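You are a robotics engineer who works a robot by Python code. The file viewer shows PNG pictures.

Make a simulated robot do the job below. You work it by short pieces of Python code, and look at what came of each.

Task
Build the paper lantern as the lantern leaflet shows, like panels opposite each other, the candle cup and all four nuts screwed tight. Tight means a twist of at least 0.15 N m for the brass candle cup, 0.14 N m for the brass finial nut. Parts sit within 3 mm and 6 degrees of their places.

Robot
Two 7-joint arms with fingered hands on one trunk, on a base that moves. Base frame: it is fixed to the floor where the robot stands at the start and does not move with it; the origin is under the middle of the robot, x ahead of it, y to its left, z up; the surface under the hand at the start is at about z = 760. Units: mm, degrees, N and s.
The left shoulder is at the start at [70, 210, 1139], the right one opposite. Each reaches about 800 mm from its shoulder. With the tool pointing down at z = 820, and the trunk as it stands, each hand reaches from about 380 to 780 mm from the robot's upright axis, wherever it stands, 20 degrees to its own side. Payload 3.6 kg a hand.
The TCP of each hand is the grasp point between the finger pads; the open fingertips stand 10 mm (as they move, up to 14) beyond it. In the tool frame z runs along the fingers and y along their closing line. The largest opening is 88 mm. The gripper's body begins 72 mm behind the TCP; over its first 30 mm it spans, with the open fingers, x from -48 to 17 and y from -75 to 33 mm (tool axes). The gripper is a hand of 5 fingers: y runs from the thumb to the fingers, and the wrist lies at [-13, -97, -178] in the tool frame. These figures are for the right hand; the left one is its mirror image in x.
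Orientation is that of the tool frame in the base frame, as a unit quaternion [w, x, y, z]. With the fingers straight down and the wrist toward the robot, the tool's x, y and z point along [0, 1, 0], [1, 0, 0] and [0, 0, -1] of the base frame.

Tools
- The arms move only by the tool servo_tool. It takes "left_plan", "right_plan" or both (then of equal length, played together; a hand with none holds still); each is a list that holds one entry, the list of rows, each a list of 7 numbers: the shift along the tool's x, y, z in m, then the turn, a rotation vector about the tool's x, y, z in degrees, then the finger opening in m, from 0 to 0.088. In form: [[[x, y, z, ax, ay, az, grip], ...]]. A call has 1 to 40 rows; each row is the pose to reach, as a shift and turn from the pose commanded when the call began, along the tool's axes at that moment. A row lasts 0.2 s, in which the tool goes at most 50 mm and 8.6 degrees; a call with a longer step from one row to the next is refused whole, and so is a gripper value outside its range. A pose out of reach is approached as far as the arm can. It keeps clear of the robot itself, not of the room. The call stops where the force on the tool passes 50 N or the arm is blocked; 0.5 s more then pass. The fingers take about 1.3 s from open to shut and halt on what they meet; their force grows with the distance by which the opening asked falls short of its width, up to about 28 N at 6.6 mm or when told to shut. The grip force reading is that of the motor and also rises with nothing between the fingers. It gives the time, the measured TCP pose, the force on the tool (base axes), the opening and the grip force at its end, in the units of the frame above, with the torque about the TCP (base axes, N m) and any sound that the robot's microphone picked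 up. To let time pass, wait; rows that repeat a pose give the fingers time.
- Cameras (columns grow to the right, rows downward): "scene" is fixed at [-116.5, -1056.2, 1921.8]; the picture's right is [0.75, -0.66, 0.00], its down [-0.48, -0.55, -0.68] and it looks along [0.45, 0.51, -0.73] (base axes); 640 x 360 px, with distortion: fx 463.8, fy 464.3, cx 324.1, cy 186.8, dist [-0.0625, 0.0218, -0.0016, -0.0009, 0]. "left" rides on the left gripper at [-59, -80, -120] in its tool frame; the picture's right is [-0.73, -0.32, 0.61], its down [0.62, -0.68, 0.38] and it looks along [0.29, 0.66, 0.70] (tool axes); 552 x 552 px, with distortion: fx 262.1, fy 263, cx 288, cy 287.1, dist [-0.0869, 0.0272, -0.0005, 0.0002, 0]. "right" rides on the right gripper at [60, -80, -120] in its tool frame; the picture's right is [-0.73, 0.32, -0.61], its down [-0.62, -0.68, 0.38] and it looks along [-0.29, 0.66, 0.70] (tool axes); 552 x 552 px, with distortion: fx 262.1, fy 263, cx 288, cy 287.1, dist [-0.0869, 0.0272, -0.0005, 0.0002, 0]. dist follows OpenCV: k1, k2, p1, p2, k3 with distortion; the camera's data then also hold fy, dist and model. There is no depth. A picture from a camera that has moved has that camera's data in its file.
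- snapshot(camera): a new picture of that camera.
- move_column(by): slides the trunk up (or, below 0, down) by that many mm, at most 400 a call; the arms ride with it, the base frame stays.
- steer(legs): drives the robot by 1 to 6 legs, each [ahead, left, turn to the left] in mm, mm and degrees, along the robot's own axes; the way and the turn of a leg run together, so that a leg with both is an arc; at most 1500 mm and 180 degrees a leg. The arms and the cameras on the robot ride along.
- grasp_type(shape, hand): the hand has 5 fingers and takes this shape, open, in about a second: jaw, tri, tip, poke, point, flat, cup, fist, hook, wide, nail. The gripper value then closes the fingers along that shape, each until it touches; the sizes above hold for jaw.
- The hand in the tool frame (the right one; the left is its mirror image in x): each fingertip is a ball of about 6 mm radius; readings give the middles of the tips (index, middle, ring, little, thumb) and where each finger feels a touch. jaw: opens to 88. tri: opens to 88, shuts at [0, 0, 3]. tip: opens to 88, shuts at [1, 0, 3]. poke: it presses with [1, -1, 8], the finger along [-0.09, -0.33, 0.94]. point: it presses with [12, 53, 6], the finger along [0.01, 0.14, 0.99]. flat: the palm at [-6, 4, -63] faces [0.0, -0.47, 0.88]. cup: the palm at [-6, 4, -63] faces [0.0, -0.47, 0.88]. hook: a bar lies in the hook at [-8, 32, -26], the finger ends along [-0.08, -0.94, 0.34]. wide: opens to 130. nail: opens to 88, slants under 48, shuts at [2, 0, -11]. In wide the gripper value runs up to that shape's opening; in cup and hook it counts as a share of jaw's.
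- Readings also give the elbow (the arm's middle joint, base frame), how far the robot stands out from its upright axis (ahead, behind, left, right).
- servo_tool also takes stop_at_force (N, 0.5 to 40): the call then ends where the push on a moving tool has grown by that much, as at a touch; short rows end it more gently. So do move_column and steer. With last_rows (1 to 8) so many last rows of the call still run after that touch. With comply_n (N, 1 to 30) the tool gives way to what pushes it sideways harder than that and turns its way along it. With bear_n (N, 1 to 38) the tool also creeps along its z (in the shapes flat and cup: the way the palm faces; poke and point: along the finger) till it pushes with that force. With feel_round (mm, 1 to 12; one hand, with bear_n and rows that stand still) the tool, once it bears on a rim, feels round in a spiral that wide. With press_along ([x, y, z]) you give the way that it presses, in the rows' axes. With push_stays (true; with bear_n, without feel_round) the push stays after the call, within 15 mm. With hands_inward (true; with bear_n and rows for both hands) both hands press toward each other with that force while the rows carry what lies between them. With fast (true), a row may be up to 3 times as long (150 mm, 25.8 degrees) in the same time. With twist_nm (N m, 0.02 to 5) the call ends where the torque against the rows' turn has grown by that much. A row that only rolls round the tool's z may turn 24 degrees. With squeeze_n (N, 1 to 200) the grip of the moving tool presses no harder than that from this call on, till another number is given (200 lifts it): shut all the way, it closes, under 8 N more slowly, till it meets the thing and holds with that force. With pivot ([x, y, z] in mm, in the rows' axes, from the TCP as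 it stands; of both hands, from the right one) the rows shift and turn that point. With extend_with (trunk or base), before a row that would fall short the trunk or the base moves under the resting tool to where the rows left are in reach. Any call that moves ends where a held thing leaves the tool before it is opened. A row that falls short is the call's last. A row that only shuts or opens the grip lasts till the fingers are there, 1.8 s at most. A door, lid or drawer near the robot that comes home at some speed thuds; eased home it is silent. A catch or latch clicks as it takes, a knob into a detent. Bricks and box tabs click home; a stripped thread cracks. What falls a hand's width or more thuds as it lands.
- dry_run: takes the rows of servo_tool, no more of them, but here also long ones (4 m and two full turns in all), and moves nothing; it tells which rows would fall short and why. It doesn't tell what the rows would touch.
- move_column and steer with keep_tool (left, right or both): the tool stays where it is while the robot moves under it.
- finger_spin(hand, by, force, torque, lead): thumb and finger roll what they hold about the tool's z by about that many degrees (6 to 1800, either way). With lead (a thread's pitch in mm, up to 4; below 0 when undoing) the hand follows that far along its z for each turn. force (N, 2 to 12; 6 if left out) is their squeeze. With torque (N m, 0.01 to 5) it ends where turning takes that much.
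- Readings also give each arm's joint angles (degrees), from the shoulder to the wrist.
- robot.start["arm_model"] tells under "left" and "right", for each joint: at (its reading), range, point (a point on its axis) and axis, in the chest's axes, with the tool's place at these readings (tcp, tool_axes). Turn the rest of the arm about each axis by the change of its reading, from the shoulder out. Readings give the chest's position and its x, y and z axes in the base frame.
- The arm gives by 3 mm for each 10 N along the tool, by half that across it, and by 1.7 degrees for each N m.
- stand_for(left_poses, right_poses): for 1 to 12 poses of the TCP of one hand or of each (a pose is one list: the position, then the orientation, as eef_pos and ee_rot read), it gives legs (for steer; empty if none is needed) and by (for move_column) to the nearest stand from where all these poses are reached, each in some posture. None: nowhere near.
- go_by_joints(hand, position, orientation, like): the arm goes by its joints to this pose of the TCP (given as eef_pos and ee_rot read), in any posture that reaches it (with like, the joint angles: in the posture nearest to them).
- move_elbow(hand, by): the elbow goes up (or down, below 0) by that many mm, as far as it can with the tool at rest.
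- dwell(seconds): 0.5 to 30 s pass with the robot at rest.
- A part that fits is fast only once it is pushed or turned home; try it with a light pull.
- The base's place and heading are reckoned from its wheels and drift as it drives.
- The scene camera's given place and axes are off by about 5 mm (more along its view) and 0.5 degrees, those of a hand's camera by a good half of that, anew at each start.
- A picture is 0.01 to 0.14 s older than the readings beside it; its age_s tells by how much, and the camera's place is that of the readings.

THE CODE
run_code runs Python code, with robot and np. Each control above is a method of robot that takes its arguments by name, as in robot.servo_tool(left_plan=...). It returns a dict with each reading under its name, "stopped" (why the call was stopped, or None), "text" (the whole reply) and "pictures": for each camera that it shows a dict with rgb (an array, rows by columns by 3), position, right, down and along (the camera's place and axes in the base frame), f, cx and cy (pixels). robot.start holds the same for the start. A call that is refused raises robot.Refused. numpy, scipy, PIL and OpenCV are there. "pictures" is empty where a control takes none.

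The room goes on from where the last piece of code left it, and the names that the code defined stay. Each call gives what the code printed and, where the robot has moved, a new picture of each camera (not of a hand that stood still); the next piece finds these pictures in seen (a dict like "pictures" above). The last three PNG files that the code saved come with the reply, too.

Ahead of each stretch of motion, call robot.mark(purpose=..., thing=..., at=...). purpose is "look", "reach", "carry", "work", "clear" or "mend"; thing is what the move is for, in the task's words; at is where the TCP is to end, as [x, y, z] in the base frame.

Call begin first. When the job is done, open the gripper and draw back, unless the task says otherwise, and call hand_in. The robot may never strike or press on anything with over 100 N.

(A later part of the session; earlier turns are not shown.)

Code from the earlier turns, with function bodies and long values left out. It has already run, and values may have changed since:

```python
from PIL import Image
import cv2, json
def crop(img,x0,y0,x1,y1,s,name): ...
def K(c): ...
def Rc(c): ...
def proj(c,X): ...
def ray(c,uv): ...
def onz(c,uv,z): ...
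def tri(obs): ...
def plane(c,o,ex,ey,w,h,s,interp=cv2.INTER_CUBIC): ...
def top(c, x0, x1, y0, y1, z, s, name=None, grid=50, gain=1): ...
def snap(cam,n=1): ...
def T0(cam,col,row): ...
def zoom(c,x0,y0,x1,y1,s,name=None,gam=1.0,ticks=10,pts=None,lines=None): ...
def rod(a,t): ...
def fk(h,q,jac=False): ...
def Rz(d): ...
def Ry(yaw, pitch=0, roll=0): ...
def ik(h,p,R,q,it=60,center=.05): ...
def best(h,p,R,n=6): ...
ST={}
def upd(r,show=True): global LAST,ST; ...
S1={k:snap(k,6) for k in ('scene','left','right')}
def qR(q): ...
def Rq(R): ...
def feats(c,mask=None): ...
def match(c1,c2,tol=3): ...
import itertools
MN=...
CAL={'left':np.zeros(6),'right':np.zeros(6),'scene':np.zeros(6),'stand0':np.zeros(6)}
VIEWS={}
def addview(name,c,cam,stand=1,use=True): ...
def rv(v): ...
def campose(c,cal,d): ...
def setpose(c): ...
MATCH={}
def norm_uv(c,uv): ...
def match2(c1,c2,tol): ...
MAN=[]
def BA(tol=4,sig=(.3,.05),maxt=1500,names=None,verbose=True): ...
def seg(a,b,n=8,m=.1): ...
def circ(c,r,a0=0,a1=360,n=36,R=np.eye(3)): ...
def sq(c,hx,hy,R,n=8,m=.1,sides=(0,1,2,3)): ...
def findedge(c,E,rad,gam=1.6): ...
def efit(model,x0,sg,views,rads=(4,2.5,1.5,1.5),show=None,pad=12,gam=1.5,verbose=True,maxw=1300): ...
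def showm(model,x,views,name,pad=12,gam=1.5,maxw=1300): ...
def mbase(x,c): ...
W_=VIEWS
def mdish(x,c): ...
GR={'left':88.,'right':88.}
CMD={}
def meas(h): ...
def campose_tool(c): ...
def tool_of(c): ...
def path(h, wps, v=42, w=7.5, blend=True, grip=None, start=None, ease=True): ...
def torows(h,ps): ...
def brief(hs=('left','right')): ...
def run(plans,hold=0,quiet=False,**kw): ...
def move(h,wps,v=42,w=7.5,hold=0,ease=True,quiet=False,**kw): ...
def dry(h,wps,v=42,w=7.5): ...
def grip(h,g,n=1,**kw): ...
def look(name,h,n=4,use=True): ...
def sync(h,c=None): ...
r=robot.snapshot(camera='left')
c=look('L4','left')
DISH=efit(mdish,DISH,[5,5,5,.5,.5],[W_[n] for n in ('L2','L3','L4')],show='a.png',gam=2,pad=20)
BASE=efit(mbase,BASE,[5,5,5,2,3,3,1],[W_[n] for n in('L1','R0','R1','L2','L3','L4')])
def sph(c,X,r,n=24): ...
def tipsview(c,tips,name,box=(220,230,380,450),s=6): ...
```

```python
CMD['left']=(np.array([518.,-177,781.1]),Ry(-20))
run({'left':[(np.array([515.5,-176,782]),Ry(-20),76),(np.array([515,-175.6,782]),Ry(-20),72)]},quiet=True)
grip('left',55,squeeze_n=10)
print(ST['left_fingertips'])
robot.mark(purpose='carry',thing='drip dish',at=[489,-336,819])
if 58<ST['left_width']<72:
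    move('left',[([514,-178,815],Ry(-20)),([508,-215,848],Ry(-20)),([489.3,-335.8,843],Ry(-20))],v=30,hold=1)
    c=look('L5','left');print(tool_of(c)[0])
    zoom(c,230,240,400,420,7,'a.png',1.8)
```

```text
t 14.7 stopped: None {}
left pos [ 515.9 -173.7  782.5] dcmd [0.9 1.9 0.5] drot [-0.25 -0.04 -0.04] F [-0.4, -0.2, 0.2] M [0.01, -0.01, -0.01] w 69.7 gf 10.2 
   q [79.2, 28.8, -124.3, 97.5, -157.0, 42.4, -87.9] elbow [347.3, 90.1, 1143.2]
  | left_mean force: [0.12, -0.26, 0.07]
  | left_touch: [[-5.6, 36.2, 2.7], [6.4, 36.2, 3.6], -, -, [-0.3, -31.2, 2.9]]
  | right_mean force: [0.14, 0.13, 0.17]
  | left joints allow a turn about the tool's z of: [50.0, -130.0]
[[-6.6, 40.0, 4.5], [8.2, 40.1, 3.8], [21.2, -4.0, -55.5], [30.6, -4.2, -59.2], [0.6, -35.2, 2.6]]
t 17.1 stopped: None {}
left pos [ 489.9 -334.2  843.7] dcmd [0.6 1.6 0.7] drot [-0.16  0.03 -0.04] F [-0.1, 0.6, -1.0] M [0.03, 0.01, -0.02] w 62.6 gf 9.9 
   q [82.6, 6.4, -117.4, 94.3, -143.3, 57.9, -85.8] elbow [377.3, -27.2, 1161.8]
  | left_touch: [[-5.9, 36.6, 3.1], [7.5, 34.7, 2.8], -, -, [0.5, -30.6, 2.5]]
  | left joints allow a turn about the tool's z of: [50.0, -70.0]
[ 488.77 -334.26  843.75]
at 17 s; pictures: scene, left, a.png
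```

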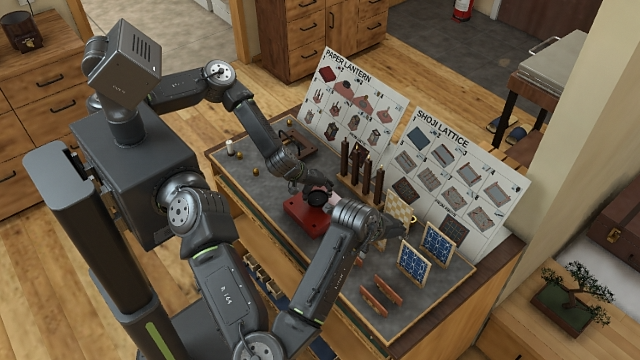

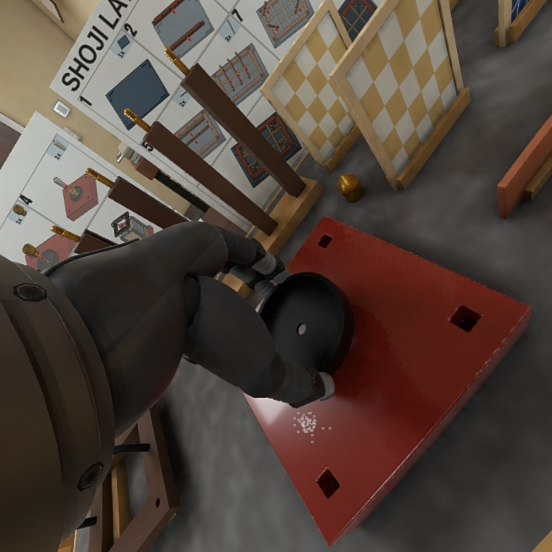

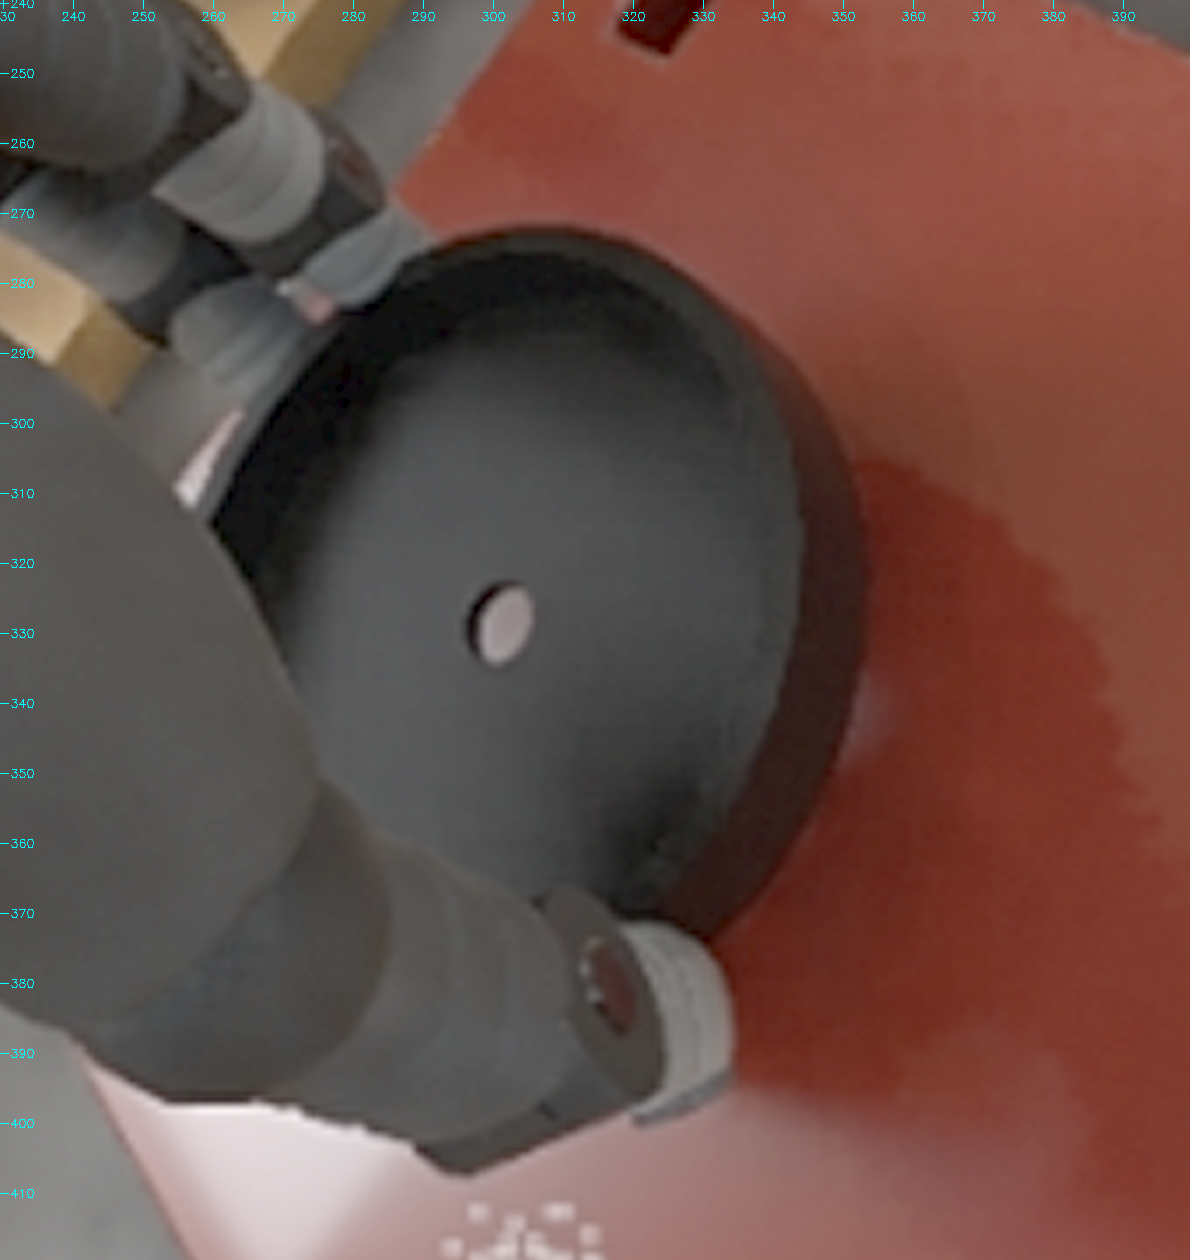

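```python
import inspect
def tool2px(cam,m,X):
    t,M=MN[cam];c=VIEWS['L1' if cam=='left' else 'R1']
    R=rv(m[3:])@M;C=t+M.T@m[:3]
    return proj(dict(c,position=C,right=R[0],down=R[1],along=R[2]),X)
TIPOBS=[]
for X,d in (([-7.2,48.3,2.6],(-1.7,.7)),([7.3,48.2,3.1],(-1.6,.2)),([-.2,-48,2.1],(-1.3,-.3))): TIPOBS.append(('left',np.array(X),tool2px('left',CAL['left'],X)+d))
for X,d in (([5.4,48.6,1.8],(1.2,-1.0)),([-9.3,49.6,3.6],(1.3,-1.2)),([-22.7,49.8,.1],(1.5,-1.)),([0,-50,.6],(0,-.8))): TIPOBS.append(('right',np.array(X),tool2px('right',CAL['right'],X)+d))
ZOFF={'left':((MN['left'][1].T@CAL['left'][:3])[2]+2.2,.8)}
def EXTRA(cal):
    r=[(tool2px(h,cal[h],X)-uv)/1.0 for h,X,uv in TIPOBS]
    r+=[[((MN[h][1].T@cal[h][:3])[2]-z)/s] for h,(z,s) in ZOFF.items()]
    return np.concatenate(r)
def BA(tol=4,sig=(.55,.06),maxt=1800,names=None,verbose=True,iters=(2,1,.6,.4,.35)):
    names=names or [n for n in VIEWS if VIEWS[n]['use']]
    par={}
    def find(x):
        while par.setdefault(x,x)!=x: par[x]=par[par[x]];x=par[x]
        return x
    for a,b in itertools.combinations(names,2):
        if np.linalg.norm(VIEWS[a]['position']-VIEWS[b]['position'])<15: continue
        if (a,b) not in MATCH: MATCH[a,b]=match2(VIEWS[a],VIEWS[b],tol)
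        for i,j in MATCH[a,b]:
            par[find((a,tuple(np.round(VIEWS[a]['ft'][0][i],2))))]=find((b,tuple(np.round(VIEWS[b]['ft'][0][j],2))))
    tr={}
    for x in list(par): tr.setdefault(find(x),[]).append(x)
    tr=[t for t in tr.values() if len({v for v,_ in t})==len(t)]
    tr.sort(key=lambda t:-len(t));tr=tr[:maxt]
    for t in MAN:
        t=[(v,tuple(uv)) for v,uv in t if v in names]
        if len(t)>1: tr.append(t)
    vi=np.array([names.index(v) for t in tr for v,_ in t]);ti=np.array([k for k,t in enumerate(tr) for _ in t]);uv=np.array([u for t in tr for _,u in t])
    xy=np.zeros_like(uv);ff=np.zeros(len(uv))
    for k,n in enumerate(names):
        if (vi==k).any(): xy[vi==k]=norm_uv(VIEWS[n],uv[vi==k]);ff[vi==k]=VIEWS[n]['f']
    dc=np.c_[xy,np.ones(len(xy))];dc/=np.linalg.norm(dc,axis=1)[:,None]
    keys=list(CAL);ps={'left':[2.5]*3+[.3]*3,'right':[2.5]*3+[.3]*3,'scene':[5,5,8,.5,.5,.5]}
    sg=np.r_[np.concatenate([ps.get(k,[4,4,.3,.03,.03,.4]) for k in keys]),np.tile([sig[0]]*3+[sig[1]]*3,len(names))]
    x=np.r_[np.concatenate([CAL[k] for k in keys]),np.concatenate([VIEWS[n]['d'] for n in names])]
    nk=6*len(keys);T=len(tr)
    W=np.ones(len(uv));dist=np.full(len(uv),600.)
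    def res(x,ret=False):
        cal={k:x[6*i:6*i+6] for i,k in enumerate(keys)}
        PC=[campose(VIEWS[n],cal,x[nk+6*i:nk+6*i+6]) for i,n in enumerate(names)]
        C=np.array([p[0] for p in PC])[vi];R=np.array([p[1] for p in PC])[vi]
        d=np.einsum('nji,nj->ni',R,dc)
        M=(np.eye(3)-d[:,:,None]*d[:,None,:])*((W*ff/dist)**2)[:,None,None]
        A=np.stack([np.bincount(ti,M[:,i,j],T) for i in range(3) for j in range(3)],1).reshape(T,3,3)
        Mb=np.einsum('nij,nj->ni',M,C);b=np.stack([np.bincount(ti,Mb[:,i],T) for i in range(3)],1)
        X=np.linalg.solve(A+1e-10*np.eye(3),b[...,None])[...,0]
        y=np.einsum('nij,nj->ni',R,X[ti]-C);dd=np.linalg.norm(y,axis=1)
        r=(y/dd[:,None]-dc)*ff[:,None]
        if ret:return r,dd,X
        return np.r_[(r*W[:,None]).ravel()/.3,x/sg,EXTRA(cal)]
    for it,cc in enumerate(iters):
        r,dist,X=res(x,True);r,dist,X=res(x,True)
        e=np.linalg.norm(r,axis=1)
        W=1/(1+(e/cc)**2)**(.5 if it<2 else .8)
        r0=res(x);J=np.stack([(res(x+np.eye(len(x))[i]*sg[i]*.01)-r0)/.01 for i in range(len(x))],1)
        H=J.T@J;x=x-np.linalg.solve(H,J.T@r0)*sg
    sd=np.sqrt(np.diag(np.linalg.inv(H)))*sg
    for i,k in enumerate(keys):
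        CAL[k]=x[6*i:6*i+6]
        if verbose:print(k,CAL[k],'+-',sd[6*i:6*i+6])
    for i,n in enumerate(names):
        VIEWS[n]['d']=x[nk+6*i:nk+6*i+6]
        if verbose:print(n,(vi==i).sum(),np.round(np.median(e[vi==i]),2),VIEWS[n]['d'])
    for c in VIEWS.values():setpose(c)
    return X,tr,e,ti
X,tr,e,ti=BA();print(EXTRA(CAL))
BASE=efit(mbase,BASE,[5,5,5,2,3,3,1],[W_[n] for n in('L1','R0','R1','L2','L3','L4','L5')])
b5=efit(mbase,BASE,[3,3,3,1,0,0,0],[W_['L5']],show='b.png')
def mdish2(x,c):
    R=rv([x[3],x[4],0]);o=np.array(x[:3])
    a=np.degrees(np.arctan2(c['position'][1]-x[1],c['position'][0]-x[0]))
    return np.vstack([circ(o+R@[0,0,9.7],33.85,a+70,a+200,24,R),circ(o,33.85,a-15,a+70,16,R),circ(o+R@[0,0,9.7],31.2,a+120,a+200,12,R),circ(o+R@[0,0,x[6]],x[5],a+110,a+250,6,R),circ(o+R@[0,0,x[6]],x[5],a-70,a+70,6,R),circ(o,x[5],a+130,a+230,6,R)])
p,R=tool_of(W_['L5']);print(p)
d5=efit(mdish2,np.r_[p+R@[0,2.5,10],0,0,3.5,2],[3,3,1,3,3,.5,.5],[W_['L5']],show='a.png',gam=2)
print('dish in tool',R.T@(d5[:3]-p))
```

```text
left [ 1.11  4.12  1.26  0.2   0.22 -0.02] +- [0.37 0.37 0.61 0.08 0.09 0.07]
right [ 1.59  1.9  -1.18  0.2   0.14 -0.21] +- [0.39 0.47 0.7  0.1  0.09 0.07]
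scene [ 5.95  0.34  2.51  0.39  0.06 -0.22] +- [1.78 1.56 1.59 0.07 0.07 0.09]
stand0 [-1.46 -4.03 -0.23  0.    0.   -0.04] +- [0.81 0.84 0.27 0.03 0.03 0.05]
L0 777 0.07 [-0.12 -0.24 -0.45 -0.07 -0.05  0.02]
R0 620 0.07 [ 0.09  0.16 -0.32  0.02  0.01 -0.02]
L1 766 0.08 [ 0.14  0.03  0.27  0.04  0.07 -0.03]
R1 561 0.06 [-0.26 -0.16  0.43 -0.01 -0.01 -0.  ]
Sc 575 0.09 [0. 0. 0. 0. 0. 0.]
L2 422 0.09 [-0.31  0.21 -0.55 -0.06  0.    0.05]
L3 412 0.07 [ 1.21 -0.36  0.35  0.02 -0.01 -0.02]
L4 381 0.07 [-1.1   0.32  0.51  0.02 -0.02 -0.01]
L5 184 0.08 [ 0.28  0.09 -0.23  0.05 -0.    0.  ]
[ 0.11 -1.04 -0.04 -0.44 -0.33  1.02 -0.35 -0.16 -0.42  0.11 -0.57 -0.05  0.98  0.09 -1.01]
fit [ 489.24 -336.15  808.87   -2.21   77.87   58.06    5.15] sd [0.05 0.04 0.05 0.03 0.03 0.03 0.03] med res 0.24 n 524 / 728
fit [ 489.38 -336.09  808.6    -2.19   77.87   58.06    5.15] sd [0.04 0.05 0.09 0.04 0.   0.   0.  ] med res 0.17 n 84 / 104
[ 489.06 -334.18  843.52]
fit [ 491.34 -335.16  834.01   -2.     -0.64    3.27    1.44] sd [0.32 0.05 0.4  0.41 0.36 0.1  0.26] med res 0.11 n 64 / 70
dish in tool [-0.13  2.47  9.52]
at 17 s; pictures: b.png, a.png
```

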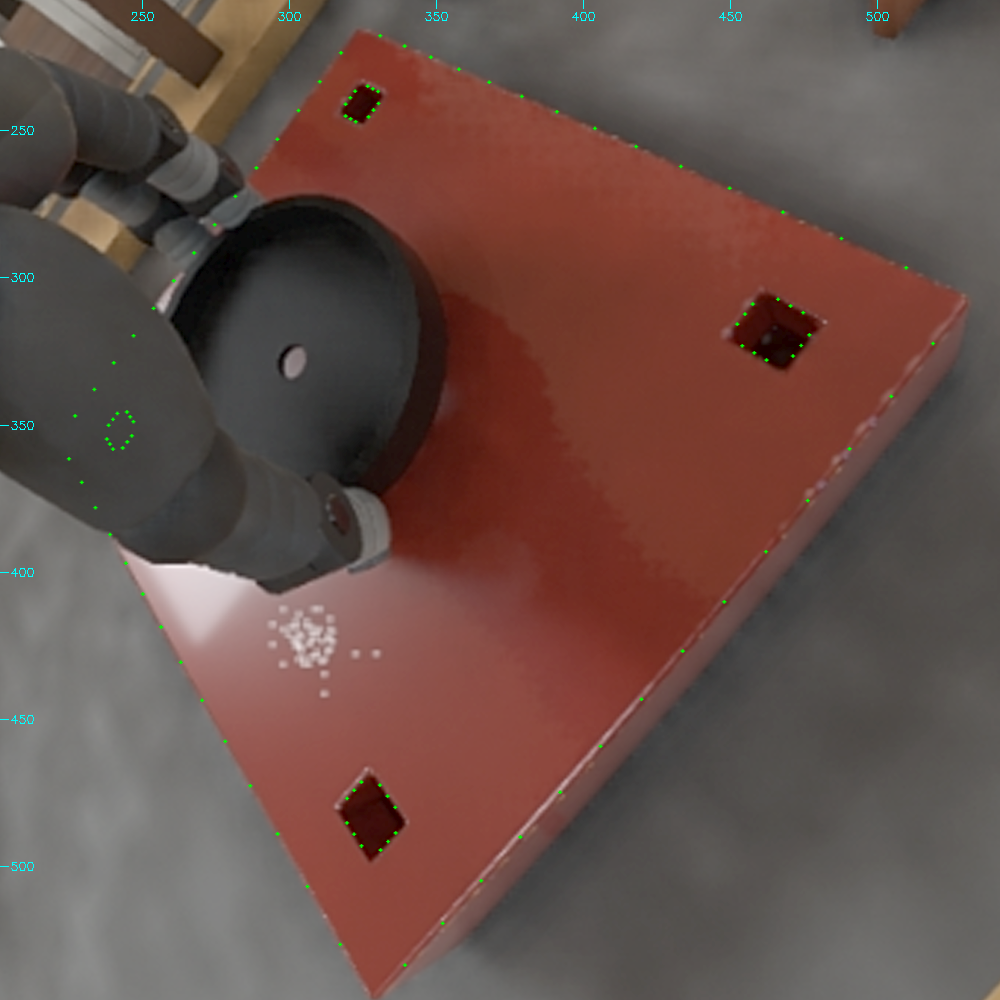

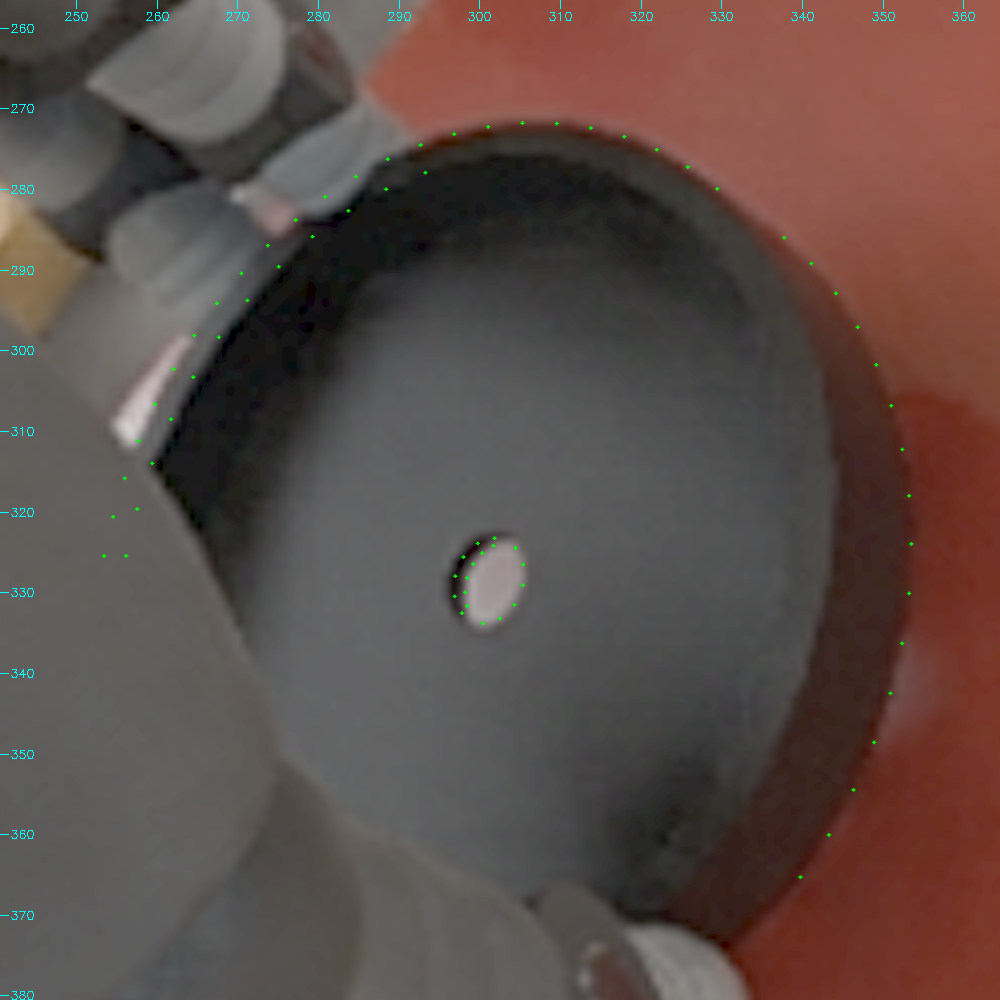

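```python
def mcyl(x,c,n=8):
    # x: cx,cy,z0,z1,r : silhouette sides + far top arc
    a=np.degrees(np.arctan2(c['position'][1]-x[1],c['position'][0]-x[0]));u=Rz(a)@[0,1,0]
    return np.vstack([seg(np.r_[x[:2],x[2]]+s*x[4]*u,np.r_[x[:2],x[3]]+s*x[4]*u,n,.15) for s in(-1,1)]+[circ([x[0],x[1],x[3]],x[4],a+130,a+230,5)])
STUD=efit(mcyl,[489.3,-336.1,808.8,822,3],[2,2,0,5,1],[W_[n] for n in('L2','L3','L4','R0')],show='a.png',pad=8)
def rel(h,d,R=None,g=None): return (CMD[h][0]+np.array(d,float),CMD[h][1] if R is None else R,GR[h] if g is None else g)
dz=STUD[3]+2.5-d5[2];print(dz)
move('left',[rel('left',[b5[0]-d5[0],b5[1]-d5[1],dz])],v=5,hold=1,ease=False)
c=look('L6','left');p,R=tool_of(c)
b6=efit(mbase,BASE,[3,3,3,1,0,0,0],[c])
d6=efit(mdish2,np.r_[p+R@[-.1,2.5,9.6],-2,-.6,3.3,1.5],[3,3,.3,3,3,.1,.1],[c],show='b.png',gam=2);print(b6[:3]-d6[:3])
```

```text
fit [ 488.75 -335.33  808.8   821.54    2.47] sd [0.09 0.17 0.   0.14 0.03] med res 0.24 n 81 / 84
-9.97068527462136
t 18.2 stopped: None {}
left pos [ 487.5 -335.8  833.4] dcmd [0.17 0.93 0.37] drot [-0.16  0.03 -0.04] F [0.1, -0.6, -1.5] M [0.01, -0.03, 0.0] w 64.5 gf 9.8 
   q [81.2, 5.9, -117.9, 93.3, -144.6, 57.6, -85.1] elbow [382.1, -35.0, 1153.6]
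  | left_touch: [[-5.9, 36.6, 3.0], [7.0, 34.7, 4.1], -, -, [-0.3, -31.1, 3.5]]
  | left joints allow a turn about the tool's z of: [50.0, -70.0]
fit [ 489.49 -336.42  808.9    -2.2    77.87   58.06    5.15] sd [0.05 0.05 0.09 0.04 0.   0.   0.  ] med res 0.19 n 82 / 104
fit [ 488.89 -337.01  824.12   -1.19   -0.73    3.31    1.6 ] sd [0.24 0.06 0.28 0.44 0.29 0.09 0.1 ] med res 0.19 n 65 / 70
[  0.6    0.59 -15.21]
at 18 s; pictures: scene, left, a.png, b.png
```

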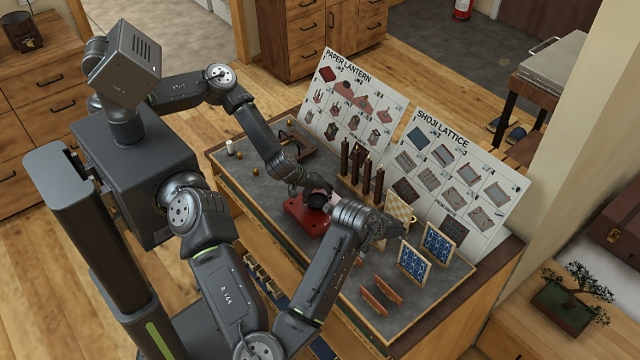

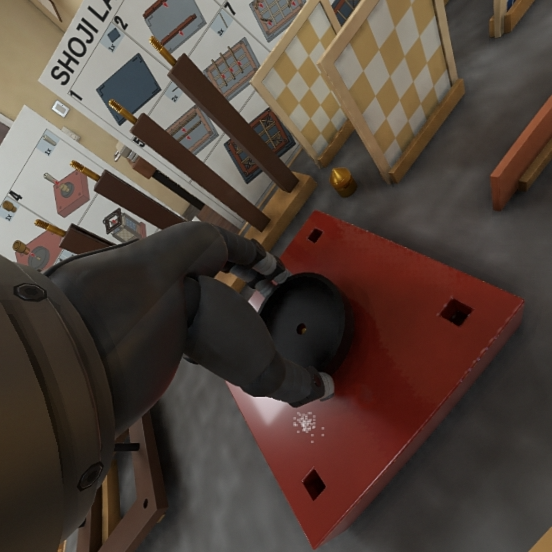

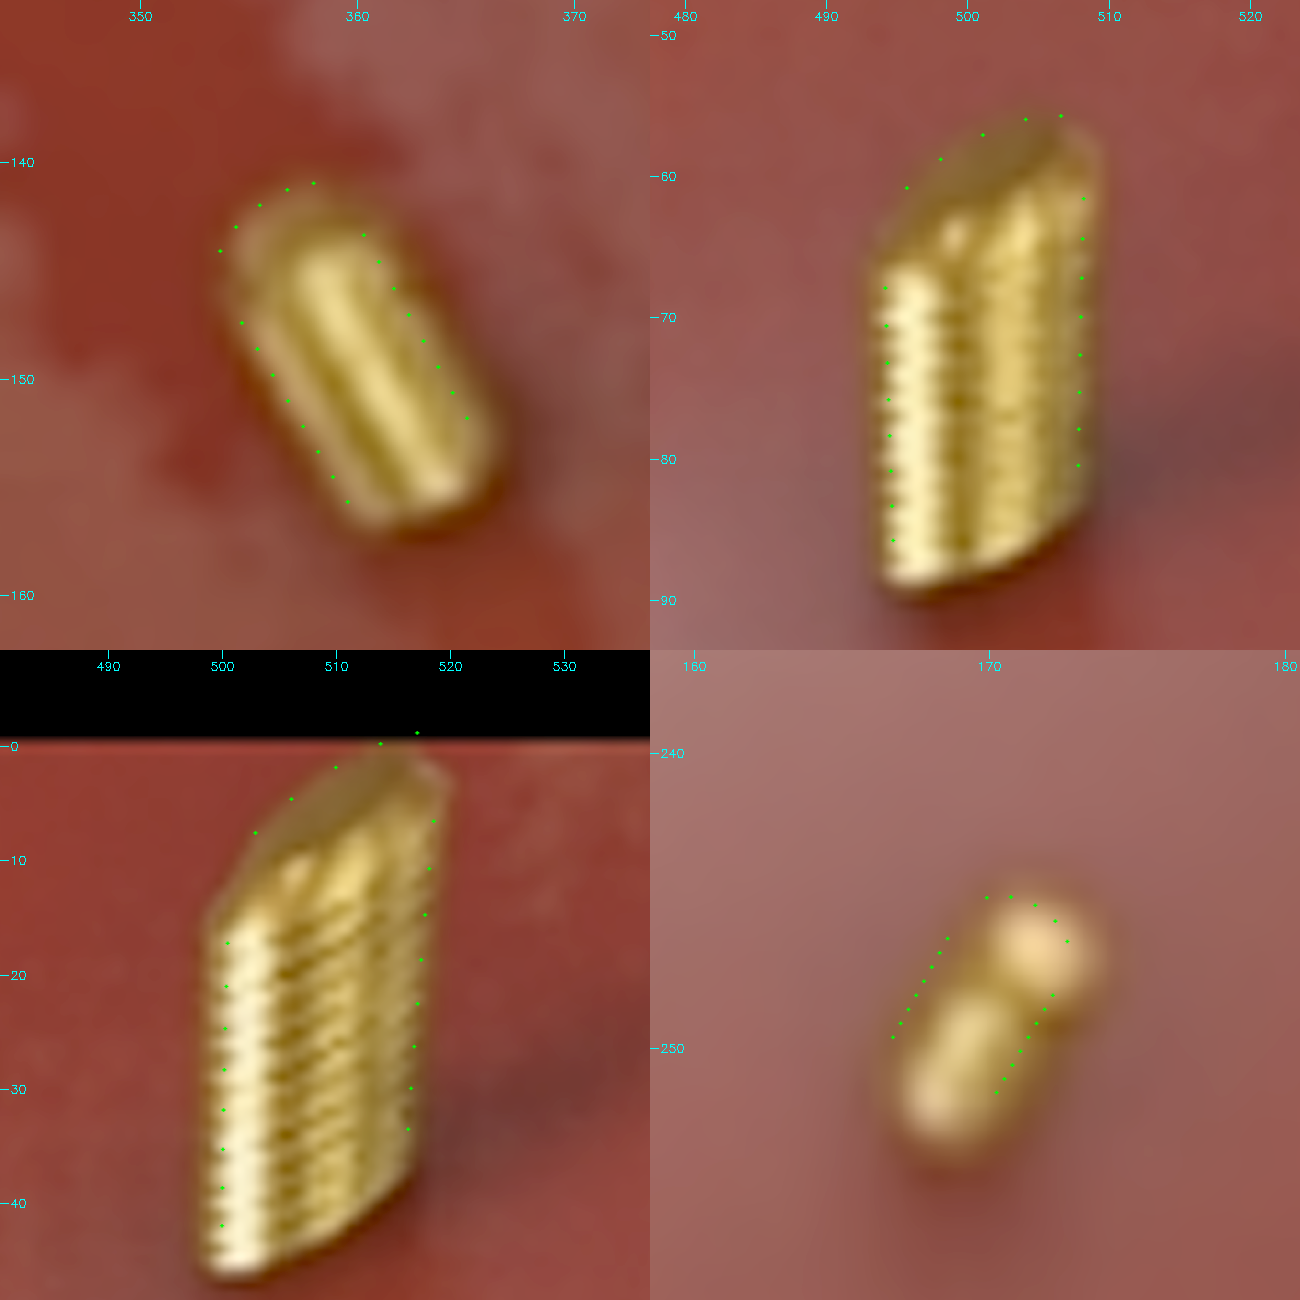

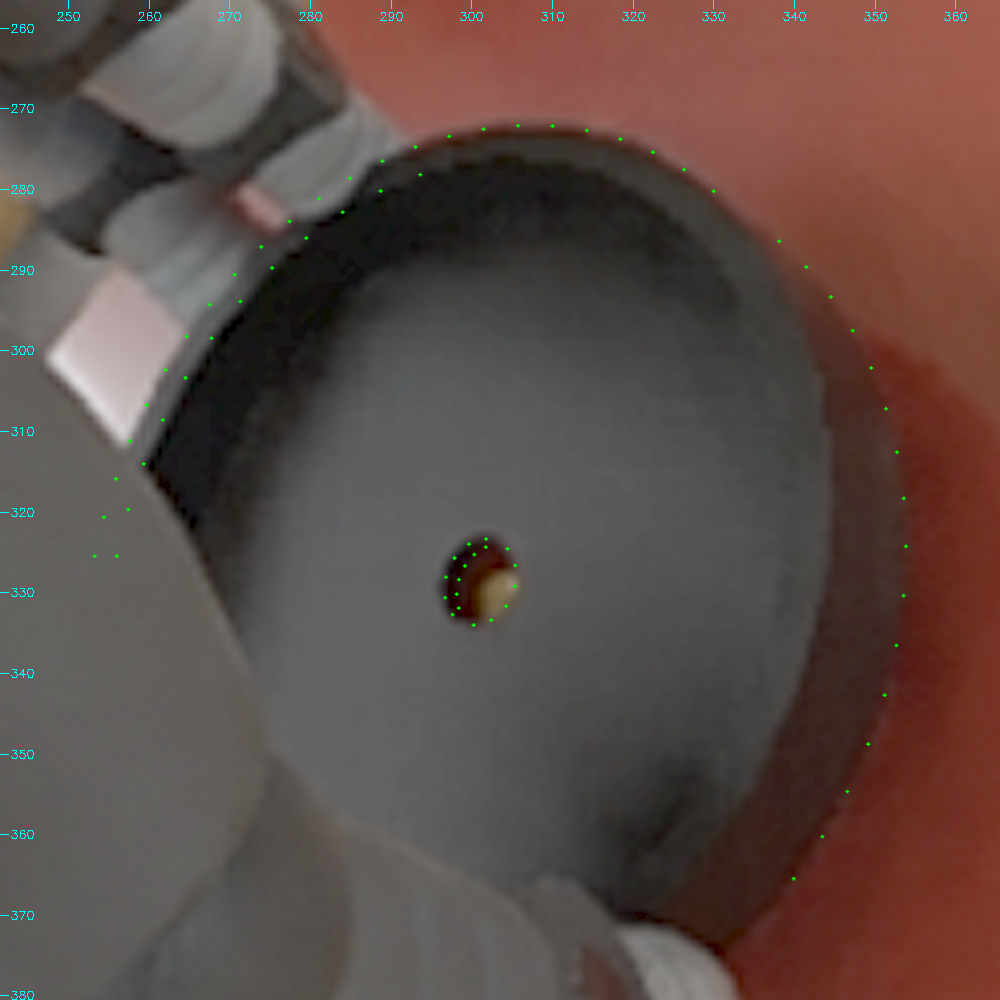

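```python
move('left',[rel('left',[.5,.6,-1.5]),rel('left',[.5,.6,-17])],v=2.5,ease=False,stop_at_force=3)
c=look('L7','left',use=False);p,R=tool_of(c)
b6=efit(mbase,BASE,[3,3,3,1,0,0,0],[c])
d6=efit(mdish2,np.r_[p+R@[-.1,2.5,9.6],-2,-.6,3.3,1.5],[3,3,.3,3,3,.1,.1],[c],show='b.png',gam=2);print(b6[:3]-d6[:3])
```

```text
cmd was [ 487.83 -336.13  816.03]
t 20.4 stopped: stopped in row 7 (left hand): the force on the tool changed by as much as was asked; the commanded pose now lies on the row's line, as far along as the tool got {}
left pos [ 488.2 -334.6  820.5] dcmd [0. 0. 0.] drot [-0.16  0.03 -0.11] F [0.1, -0.3, 0.7] M [0.04, 0.03, 0.02] w 65.1 gf 10.0 
   q [79.6, 5.4, -118.6, 91.4, -146.1, 56.5, -84.8] elbow [377.8, -34.1, 1145.4]
  | left_touch: [[-6.0, 36.3, 3.3], [7.1, 34.8, 3.5], -, -, [-0.6, -30.4, 2.7]]
  | left joints allow a turn about the tool's z of: [50.0, -70.0]
  | stopped in row 7 (left hand): the force on the tool changed by as much as was asked; the commanded pose now lies on the row's line, as far along as the tool got
fit [ 490.11 -335.3   808.33   -2.17   77.87   58.06    5.15] sd [0.04 0.06 0.09 0.04 0.   0.   0.  ] med res 0.21 n 85 / 104
fit [ 490.44 -335.54  809.76   -0.69   -1.04    3.3     1.47] sd [0.22 0.07 0.26 0.48 0.3  0.07 0.09] med res 0.16 n 63 / 70
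[-0.33  0.23 -1.42]
at 20 s; pictures: scene, left, b.png
```

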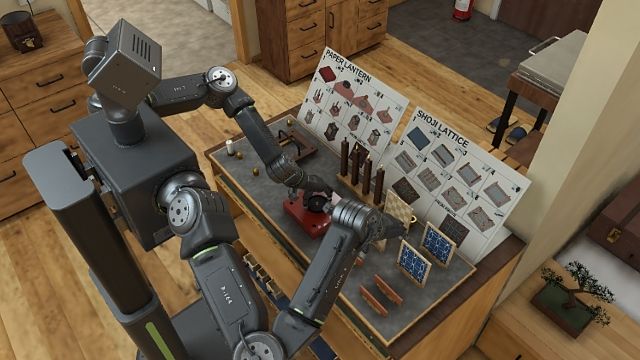

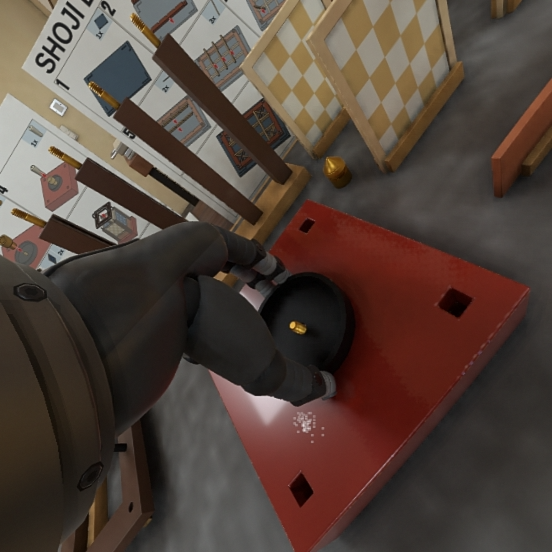

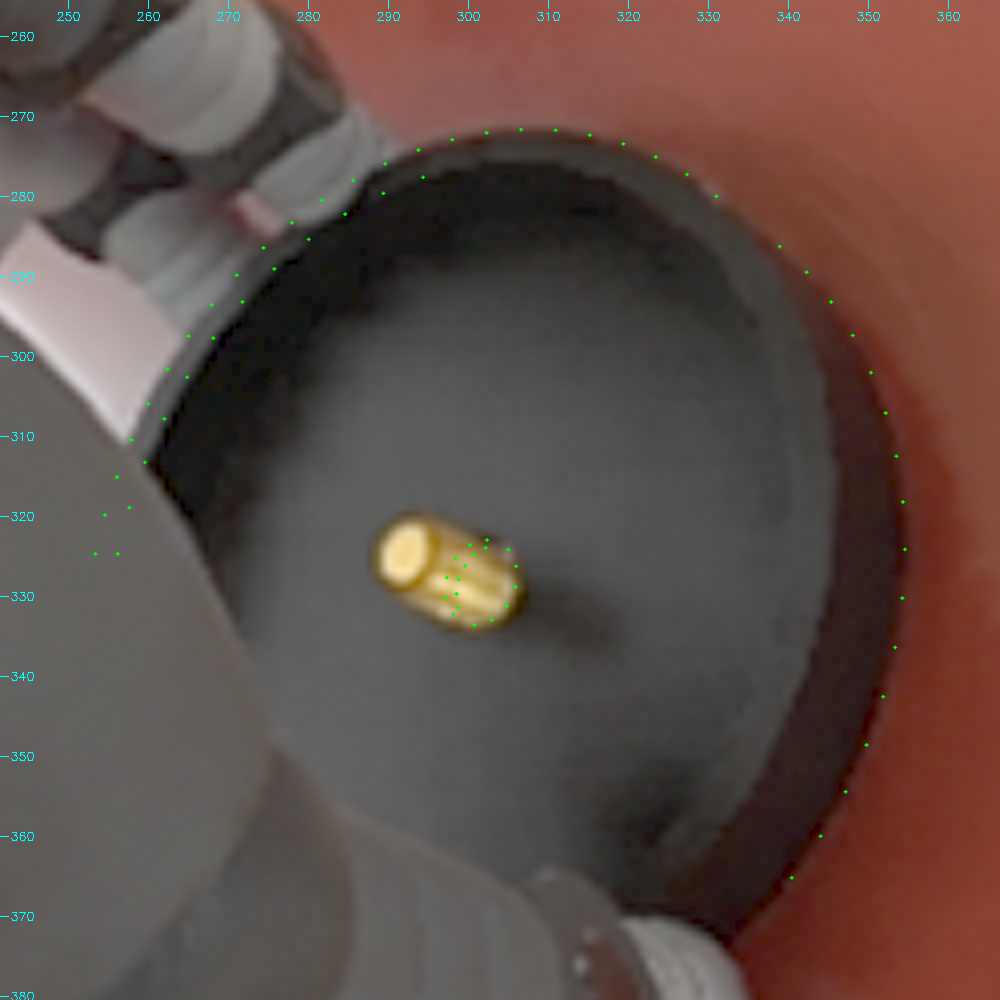

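```python
def mpanel(x,c):
    # x: cx,cy,ztop,yaw,halfw,halft
    R=Rz(x[3]);o=np.array(x[:3]);P=lambda a,b,z:o+R@[a*x[5],b*x[4],z]
    s=np.sign((R.T@(c['position']-o))[1])
    return np.vstack([seg(P(1,-1,0),P(1,1,0),10),seg(P(1,s,0),P(1,s,-85),10),seg(P(-1,-s,0),P(-1,-s,-85),10),seg(P(-1,-1,0),P(-1,1,0),6)])
def G(v,col,row,z=777): return (W_[v],proj(S1[dict(L1='left',R1='right',Sc1='scene')[v]],[780-row/1.6,150-col/1.6,z]))
for n,o in dict(YfL=[('L1',1048,134),('Sc1',890,65)],YfR=[('L1',1252,141),('Sc1',1075,70)],YnL=[('L1',1039,330),('R1',915,222)],BnL=[('R1',1260,230),('Sc1',1168,255)],BnR=[('R1',1485,238),('Sc1',1358,262)],BfL=[('R1',1266,15),('Sc1',1173,75)],cupfar=[('L1',1170,124),('Sc1',1110,100)],candle=[('L1',52,547),('Sc1',2,500)]).items(): print(n,*tri([G(*a) for a in o]))
zoom(W_['L1'],455,235,552,330,12,'a.png',1.3)
zoom(W_['L6'],240,0,480,210,5.5,'b.png',1.3)
```

```text
YfL [ 650.33 -480.71  885.94] [array([-0., -0.]), array([-0.,  0.])]
YfR [ 646.94 -584.44  886.41] [array([-0.1, -0.2]), array([-0.1,  0.1])]
YnL [ 550.27 -476.25  885.69] [array([-0. ,  0.2]), array([0.2, 0. ])]
BnL [ 543.65 -636.34  887.49] [array([-0.1,  0.1]), array([ 0. , -0.1])]
BnR [ 542.47 -741.42  883.38] [array([-0.1,  0.2]), array([ 0.1, -0.1])]
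BfL [ 644.53 -639.36  886.13] [array([ 0. , -0.1]), array([-0. ,  0.1])]
cupfar [ 688.97 -567.26  803.42] [array([-0.2, -0.5]), array([-0.3,  0.2])]
candle [435.95  76.44 829.86] [array([ 0.1, -0.1]), array([-0., -0.])]
at 20 s; pictures: a.png, b.png
```

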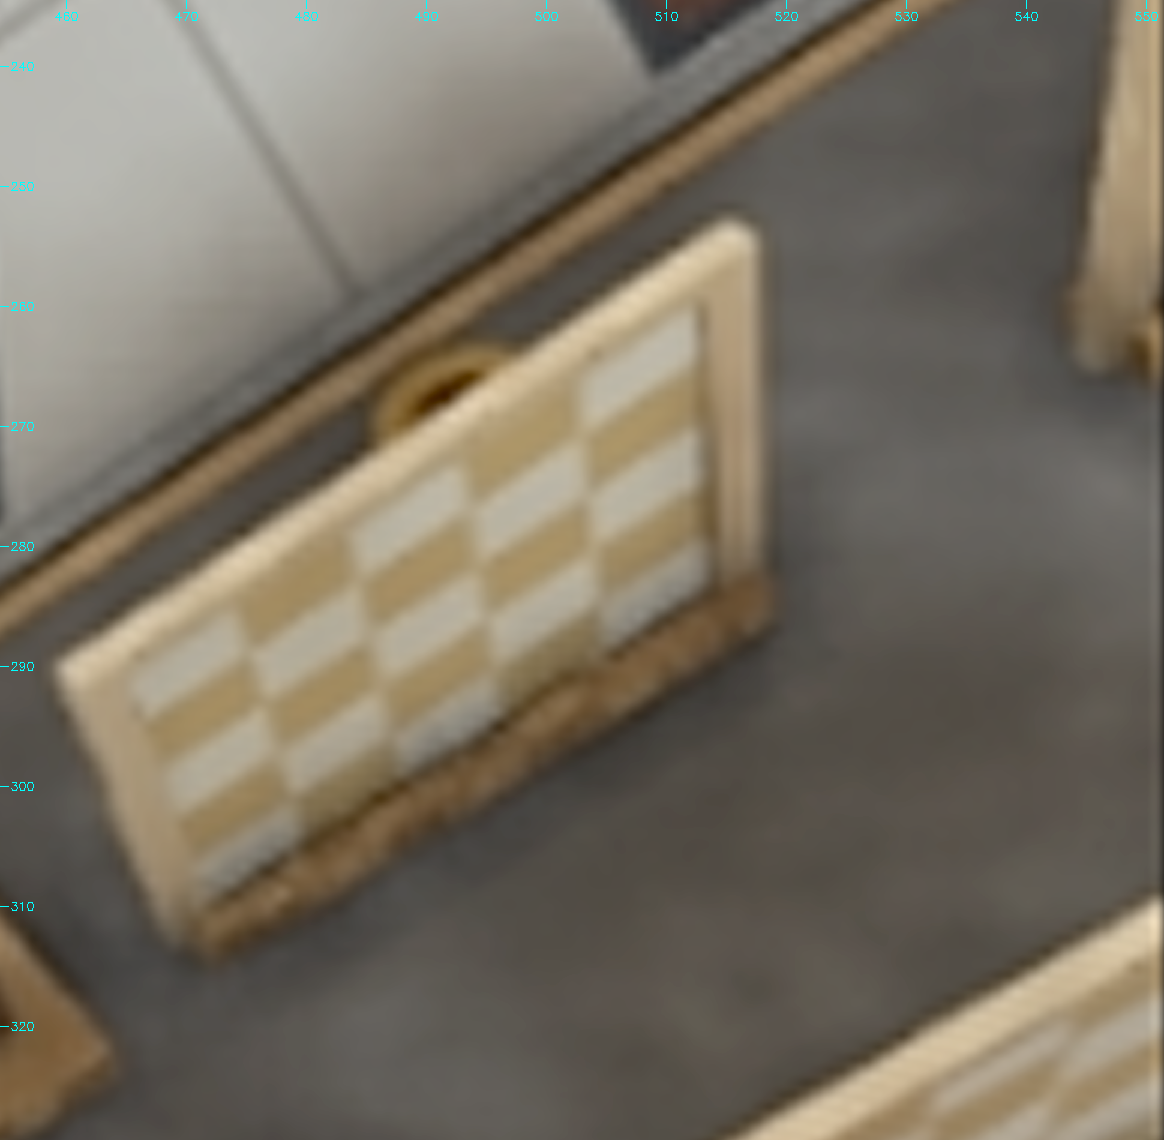

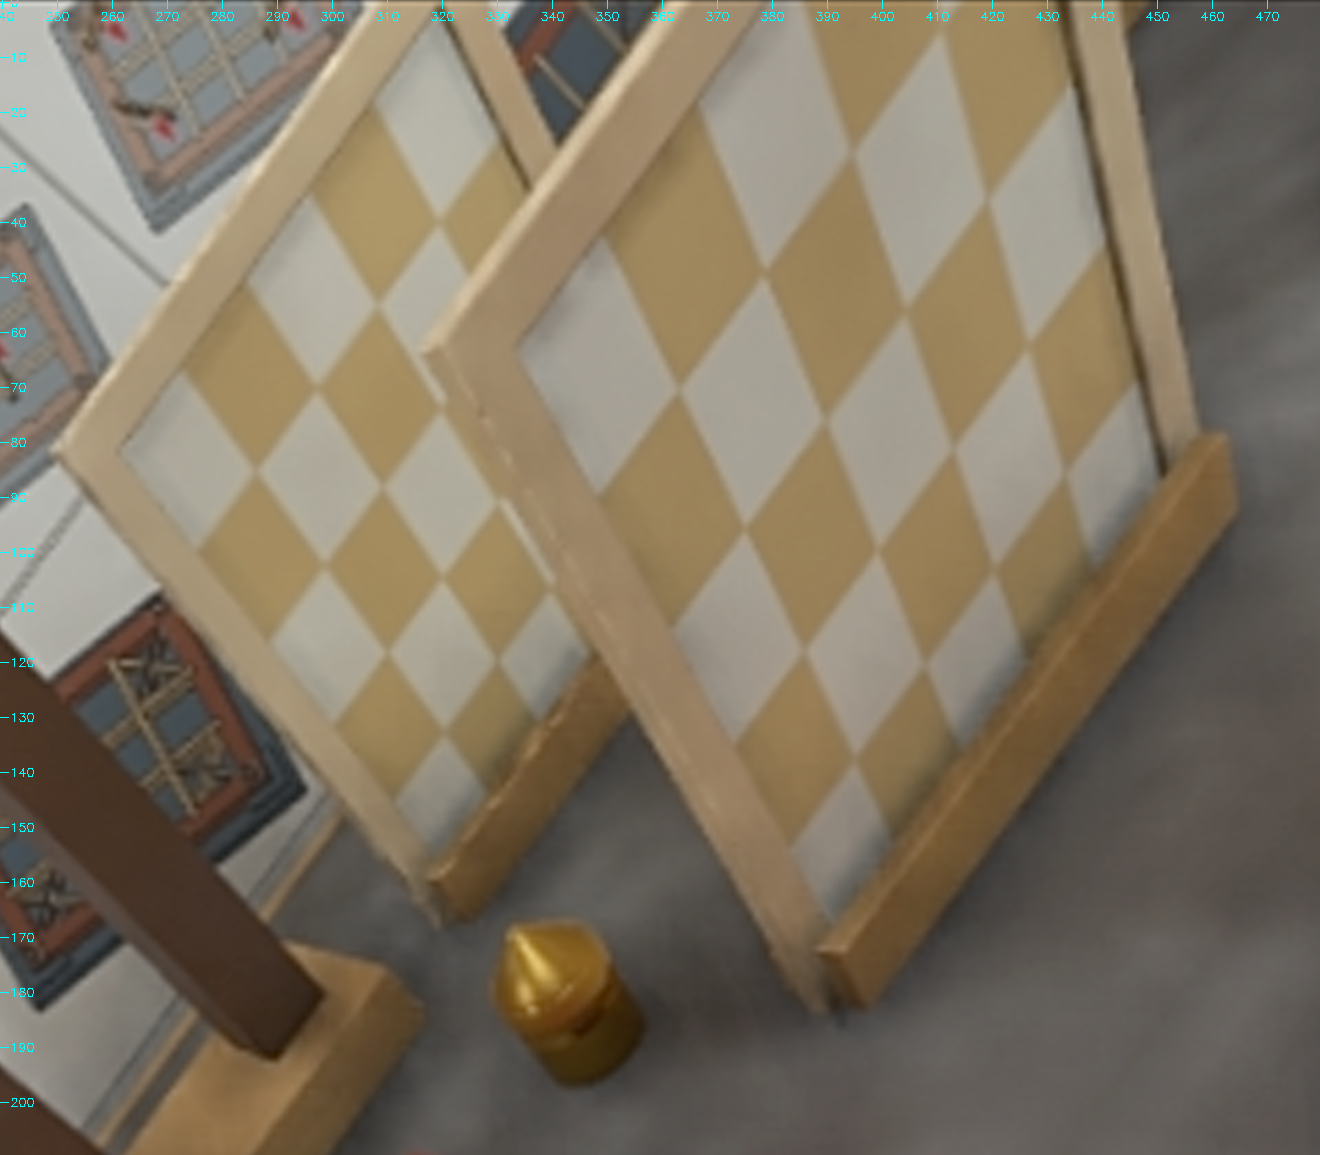

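```python
robot.mark(purpose='clear',thing='drip dish',at=[470,-250,900])
grip('left',78,quiet=True)
move('left',[([488,-334,850],Ry(-20),78),([470,-250,905],Ry(-15),60),([440,40,905],Ry(-10),45)],v=38)
c=look('L8','left');print(ST['left_fingertips'])
def toolplane(c,xt,name,s=5):
    p,R=tool_of(c)
    im=np.ascontiguousarray(plane(c,p+R@[xt,-110,-150],R[:,1],R[:,2],190,170,s))
    im=(255*(im/255.)**(1/1.7)).astype(np.uint8)
    for y in range(-100,80,20): cv2.line(im,((y+110)*s,0),((y+110)*s,170*s),(0,200,200),1);cv2.putText(im,str(y),((y+110)*s+2,12),0,.45,(0,255,255),1)
    for z in range(-140,20,20): cv2.line(im,(0,(z+150)*s),(190*s,(z+150)*s),(0,200,200),1);cv2.putText(im,str(z),(2,(z+150)*s-2),0,.45,(0,255,255),1)
    Image.fromarray(im).save(name)
toolplane(c,-2,'a.png')
s3=addview('Sc3',snap('scene',6),'scene',use=False)
zoom(s3,170,70,350,230,7,'b.png',1.6)
```

```text
t 25.3 stopped: None {}
left pos [440.   39.  902.7] dcmd [ 0.  -1.  -2.3] drot [-0.48  0.04  0.02] F [0.8, -0.6, -0.3] M [0.01, -0.02, -0.01] w 44.4 gf 0.2 
   q [94.5, 80.0, -122.8, 127.6, -142.4, 42.9, -118.0] elbow [156.9, 260.5, 1200.0]
  | left joints allow a turn about the tool's z of: [20.0, -150.0]
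[[-7.2, 27.6, 3.0], [7.0, 27.6, 3.2], [21.5, -6.2, -47.0], [31.1, -7.5, -52.0], [-0.3, -29.6, 2.6]]
at 25 s; pictures: scene, left, a.png, b.png
```

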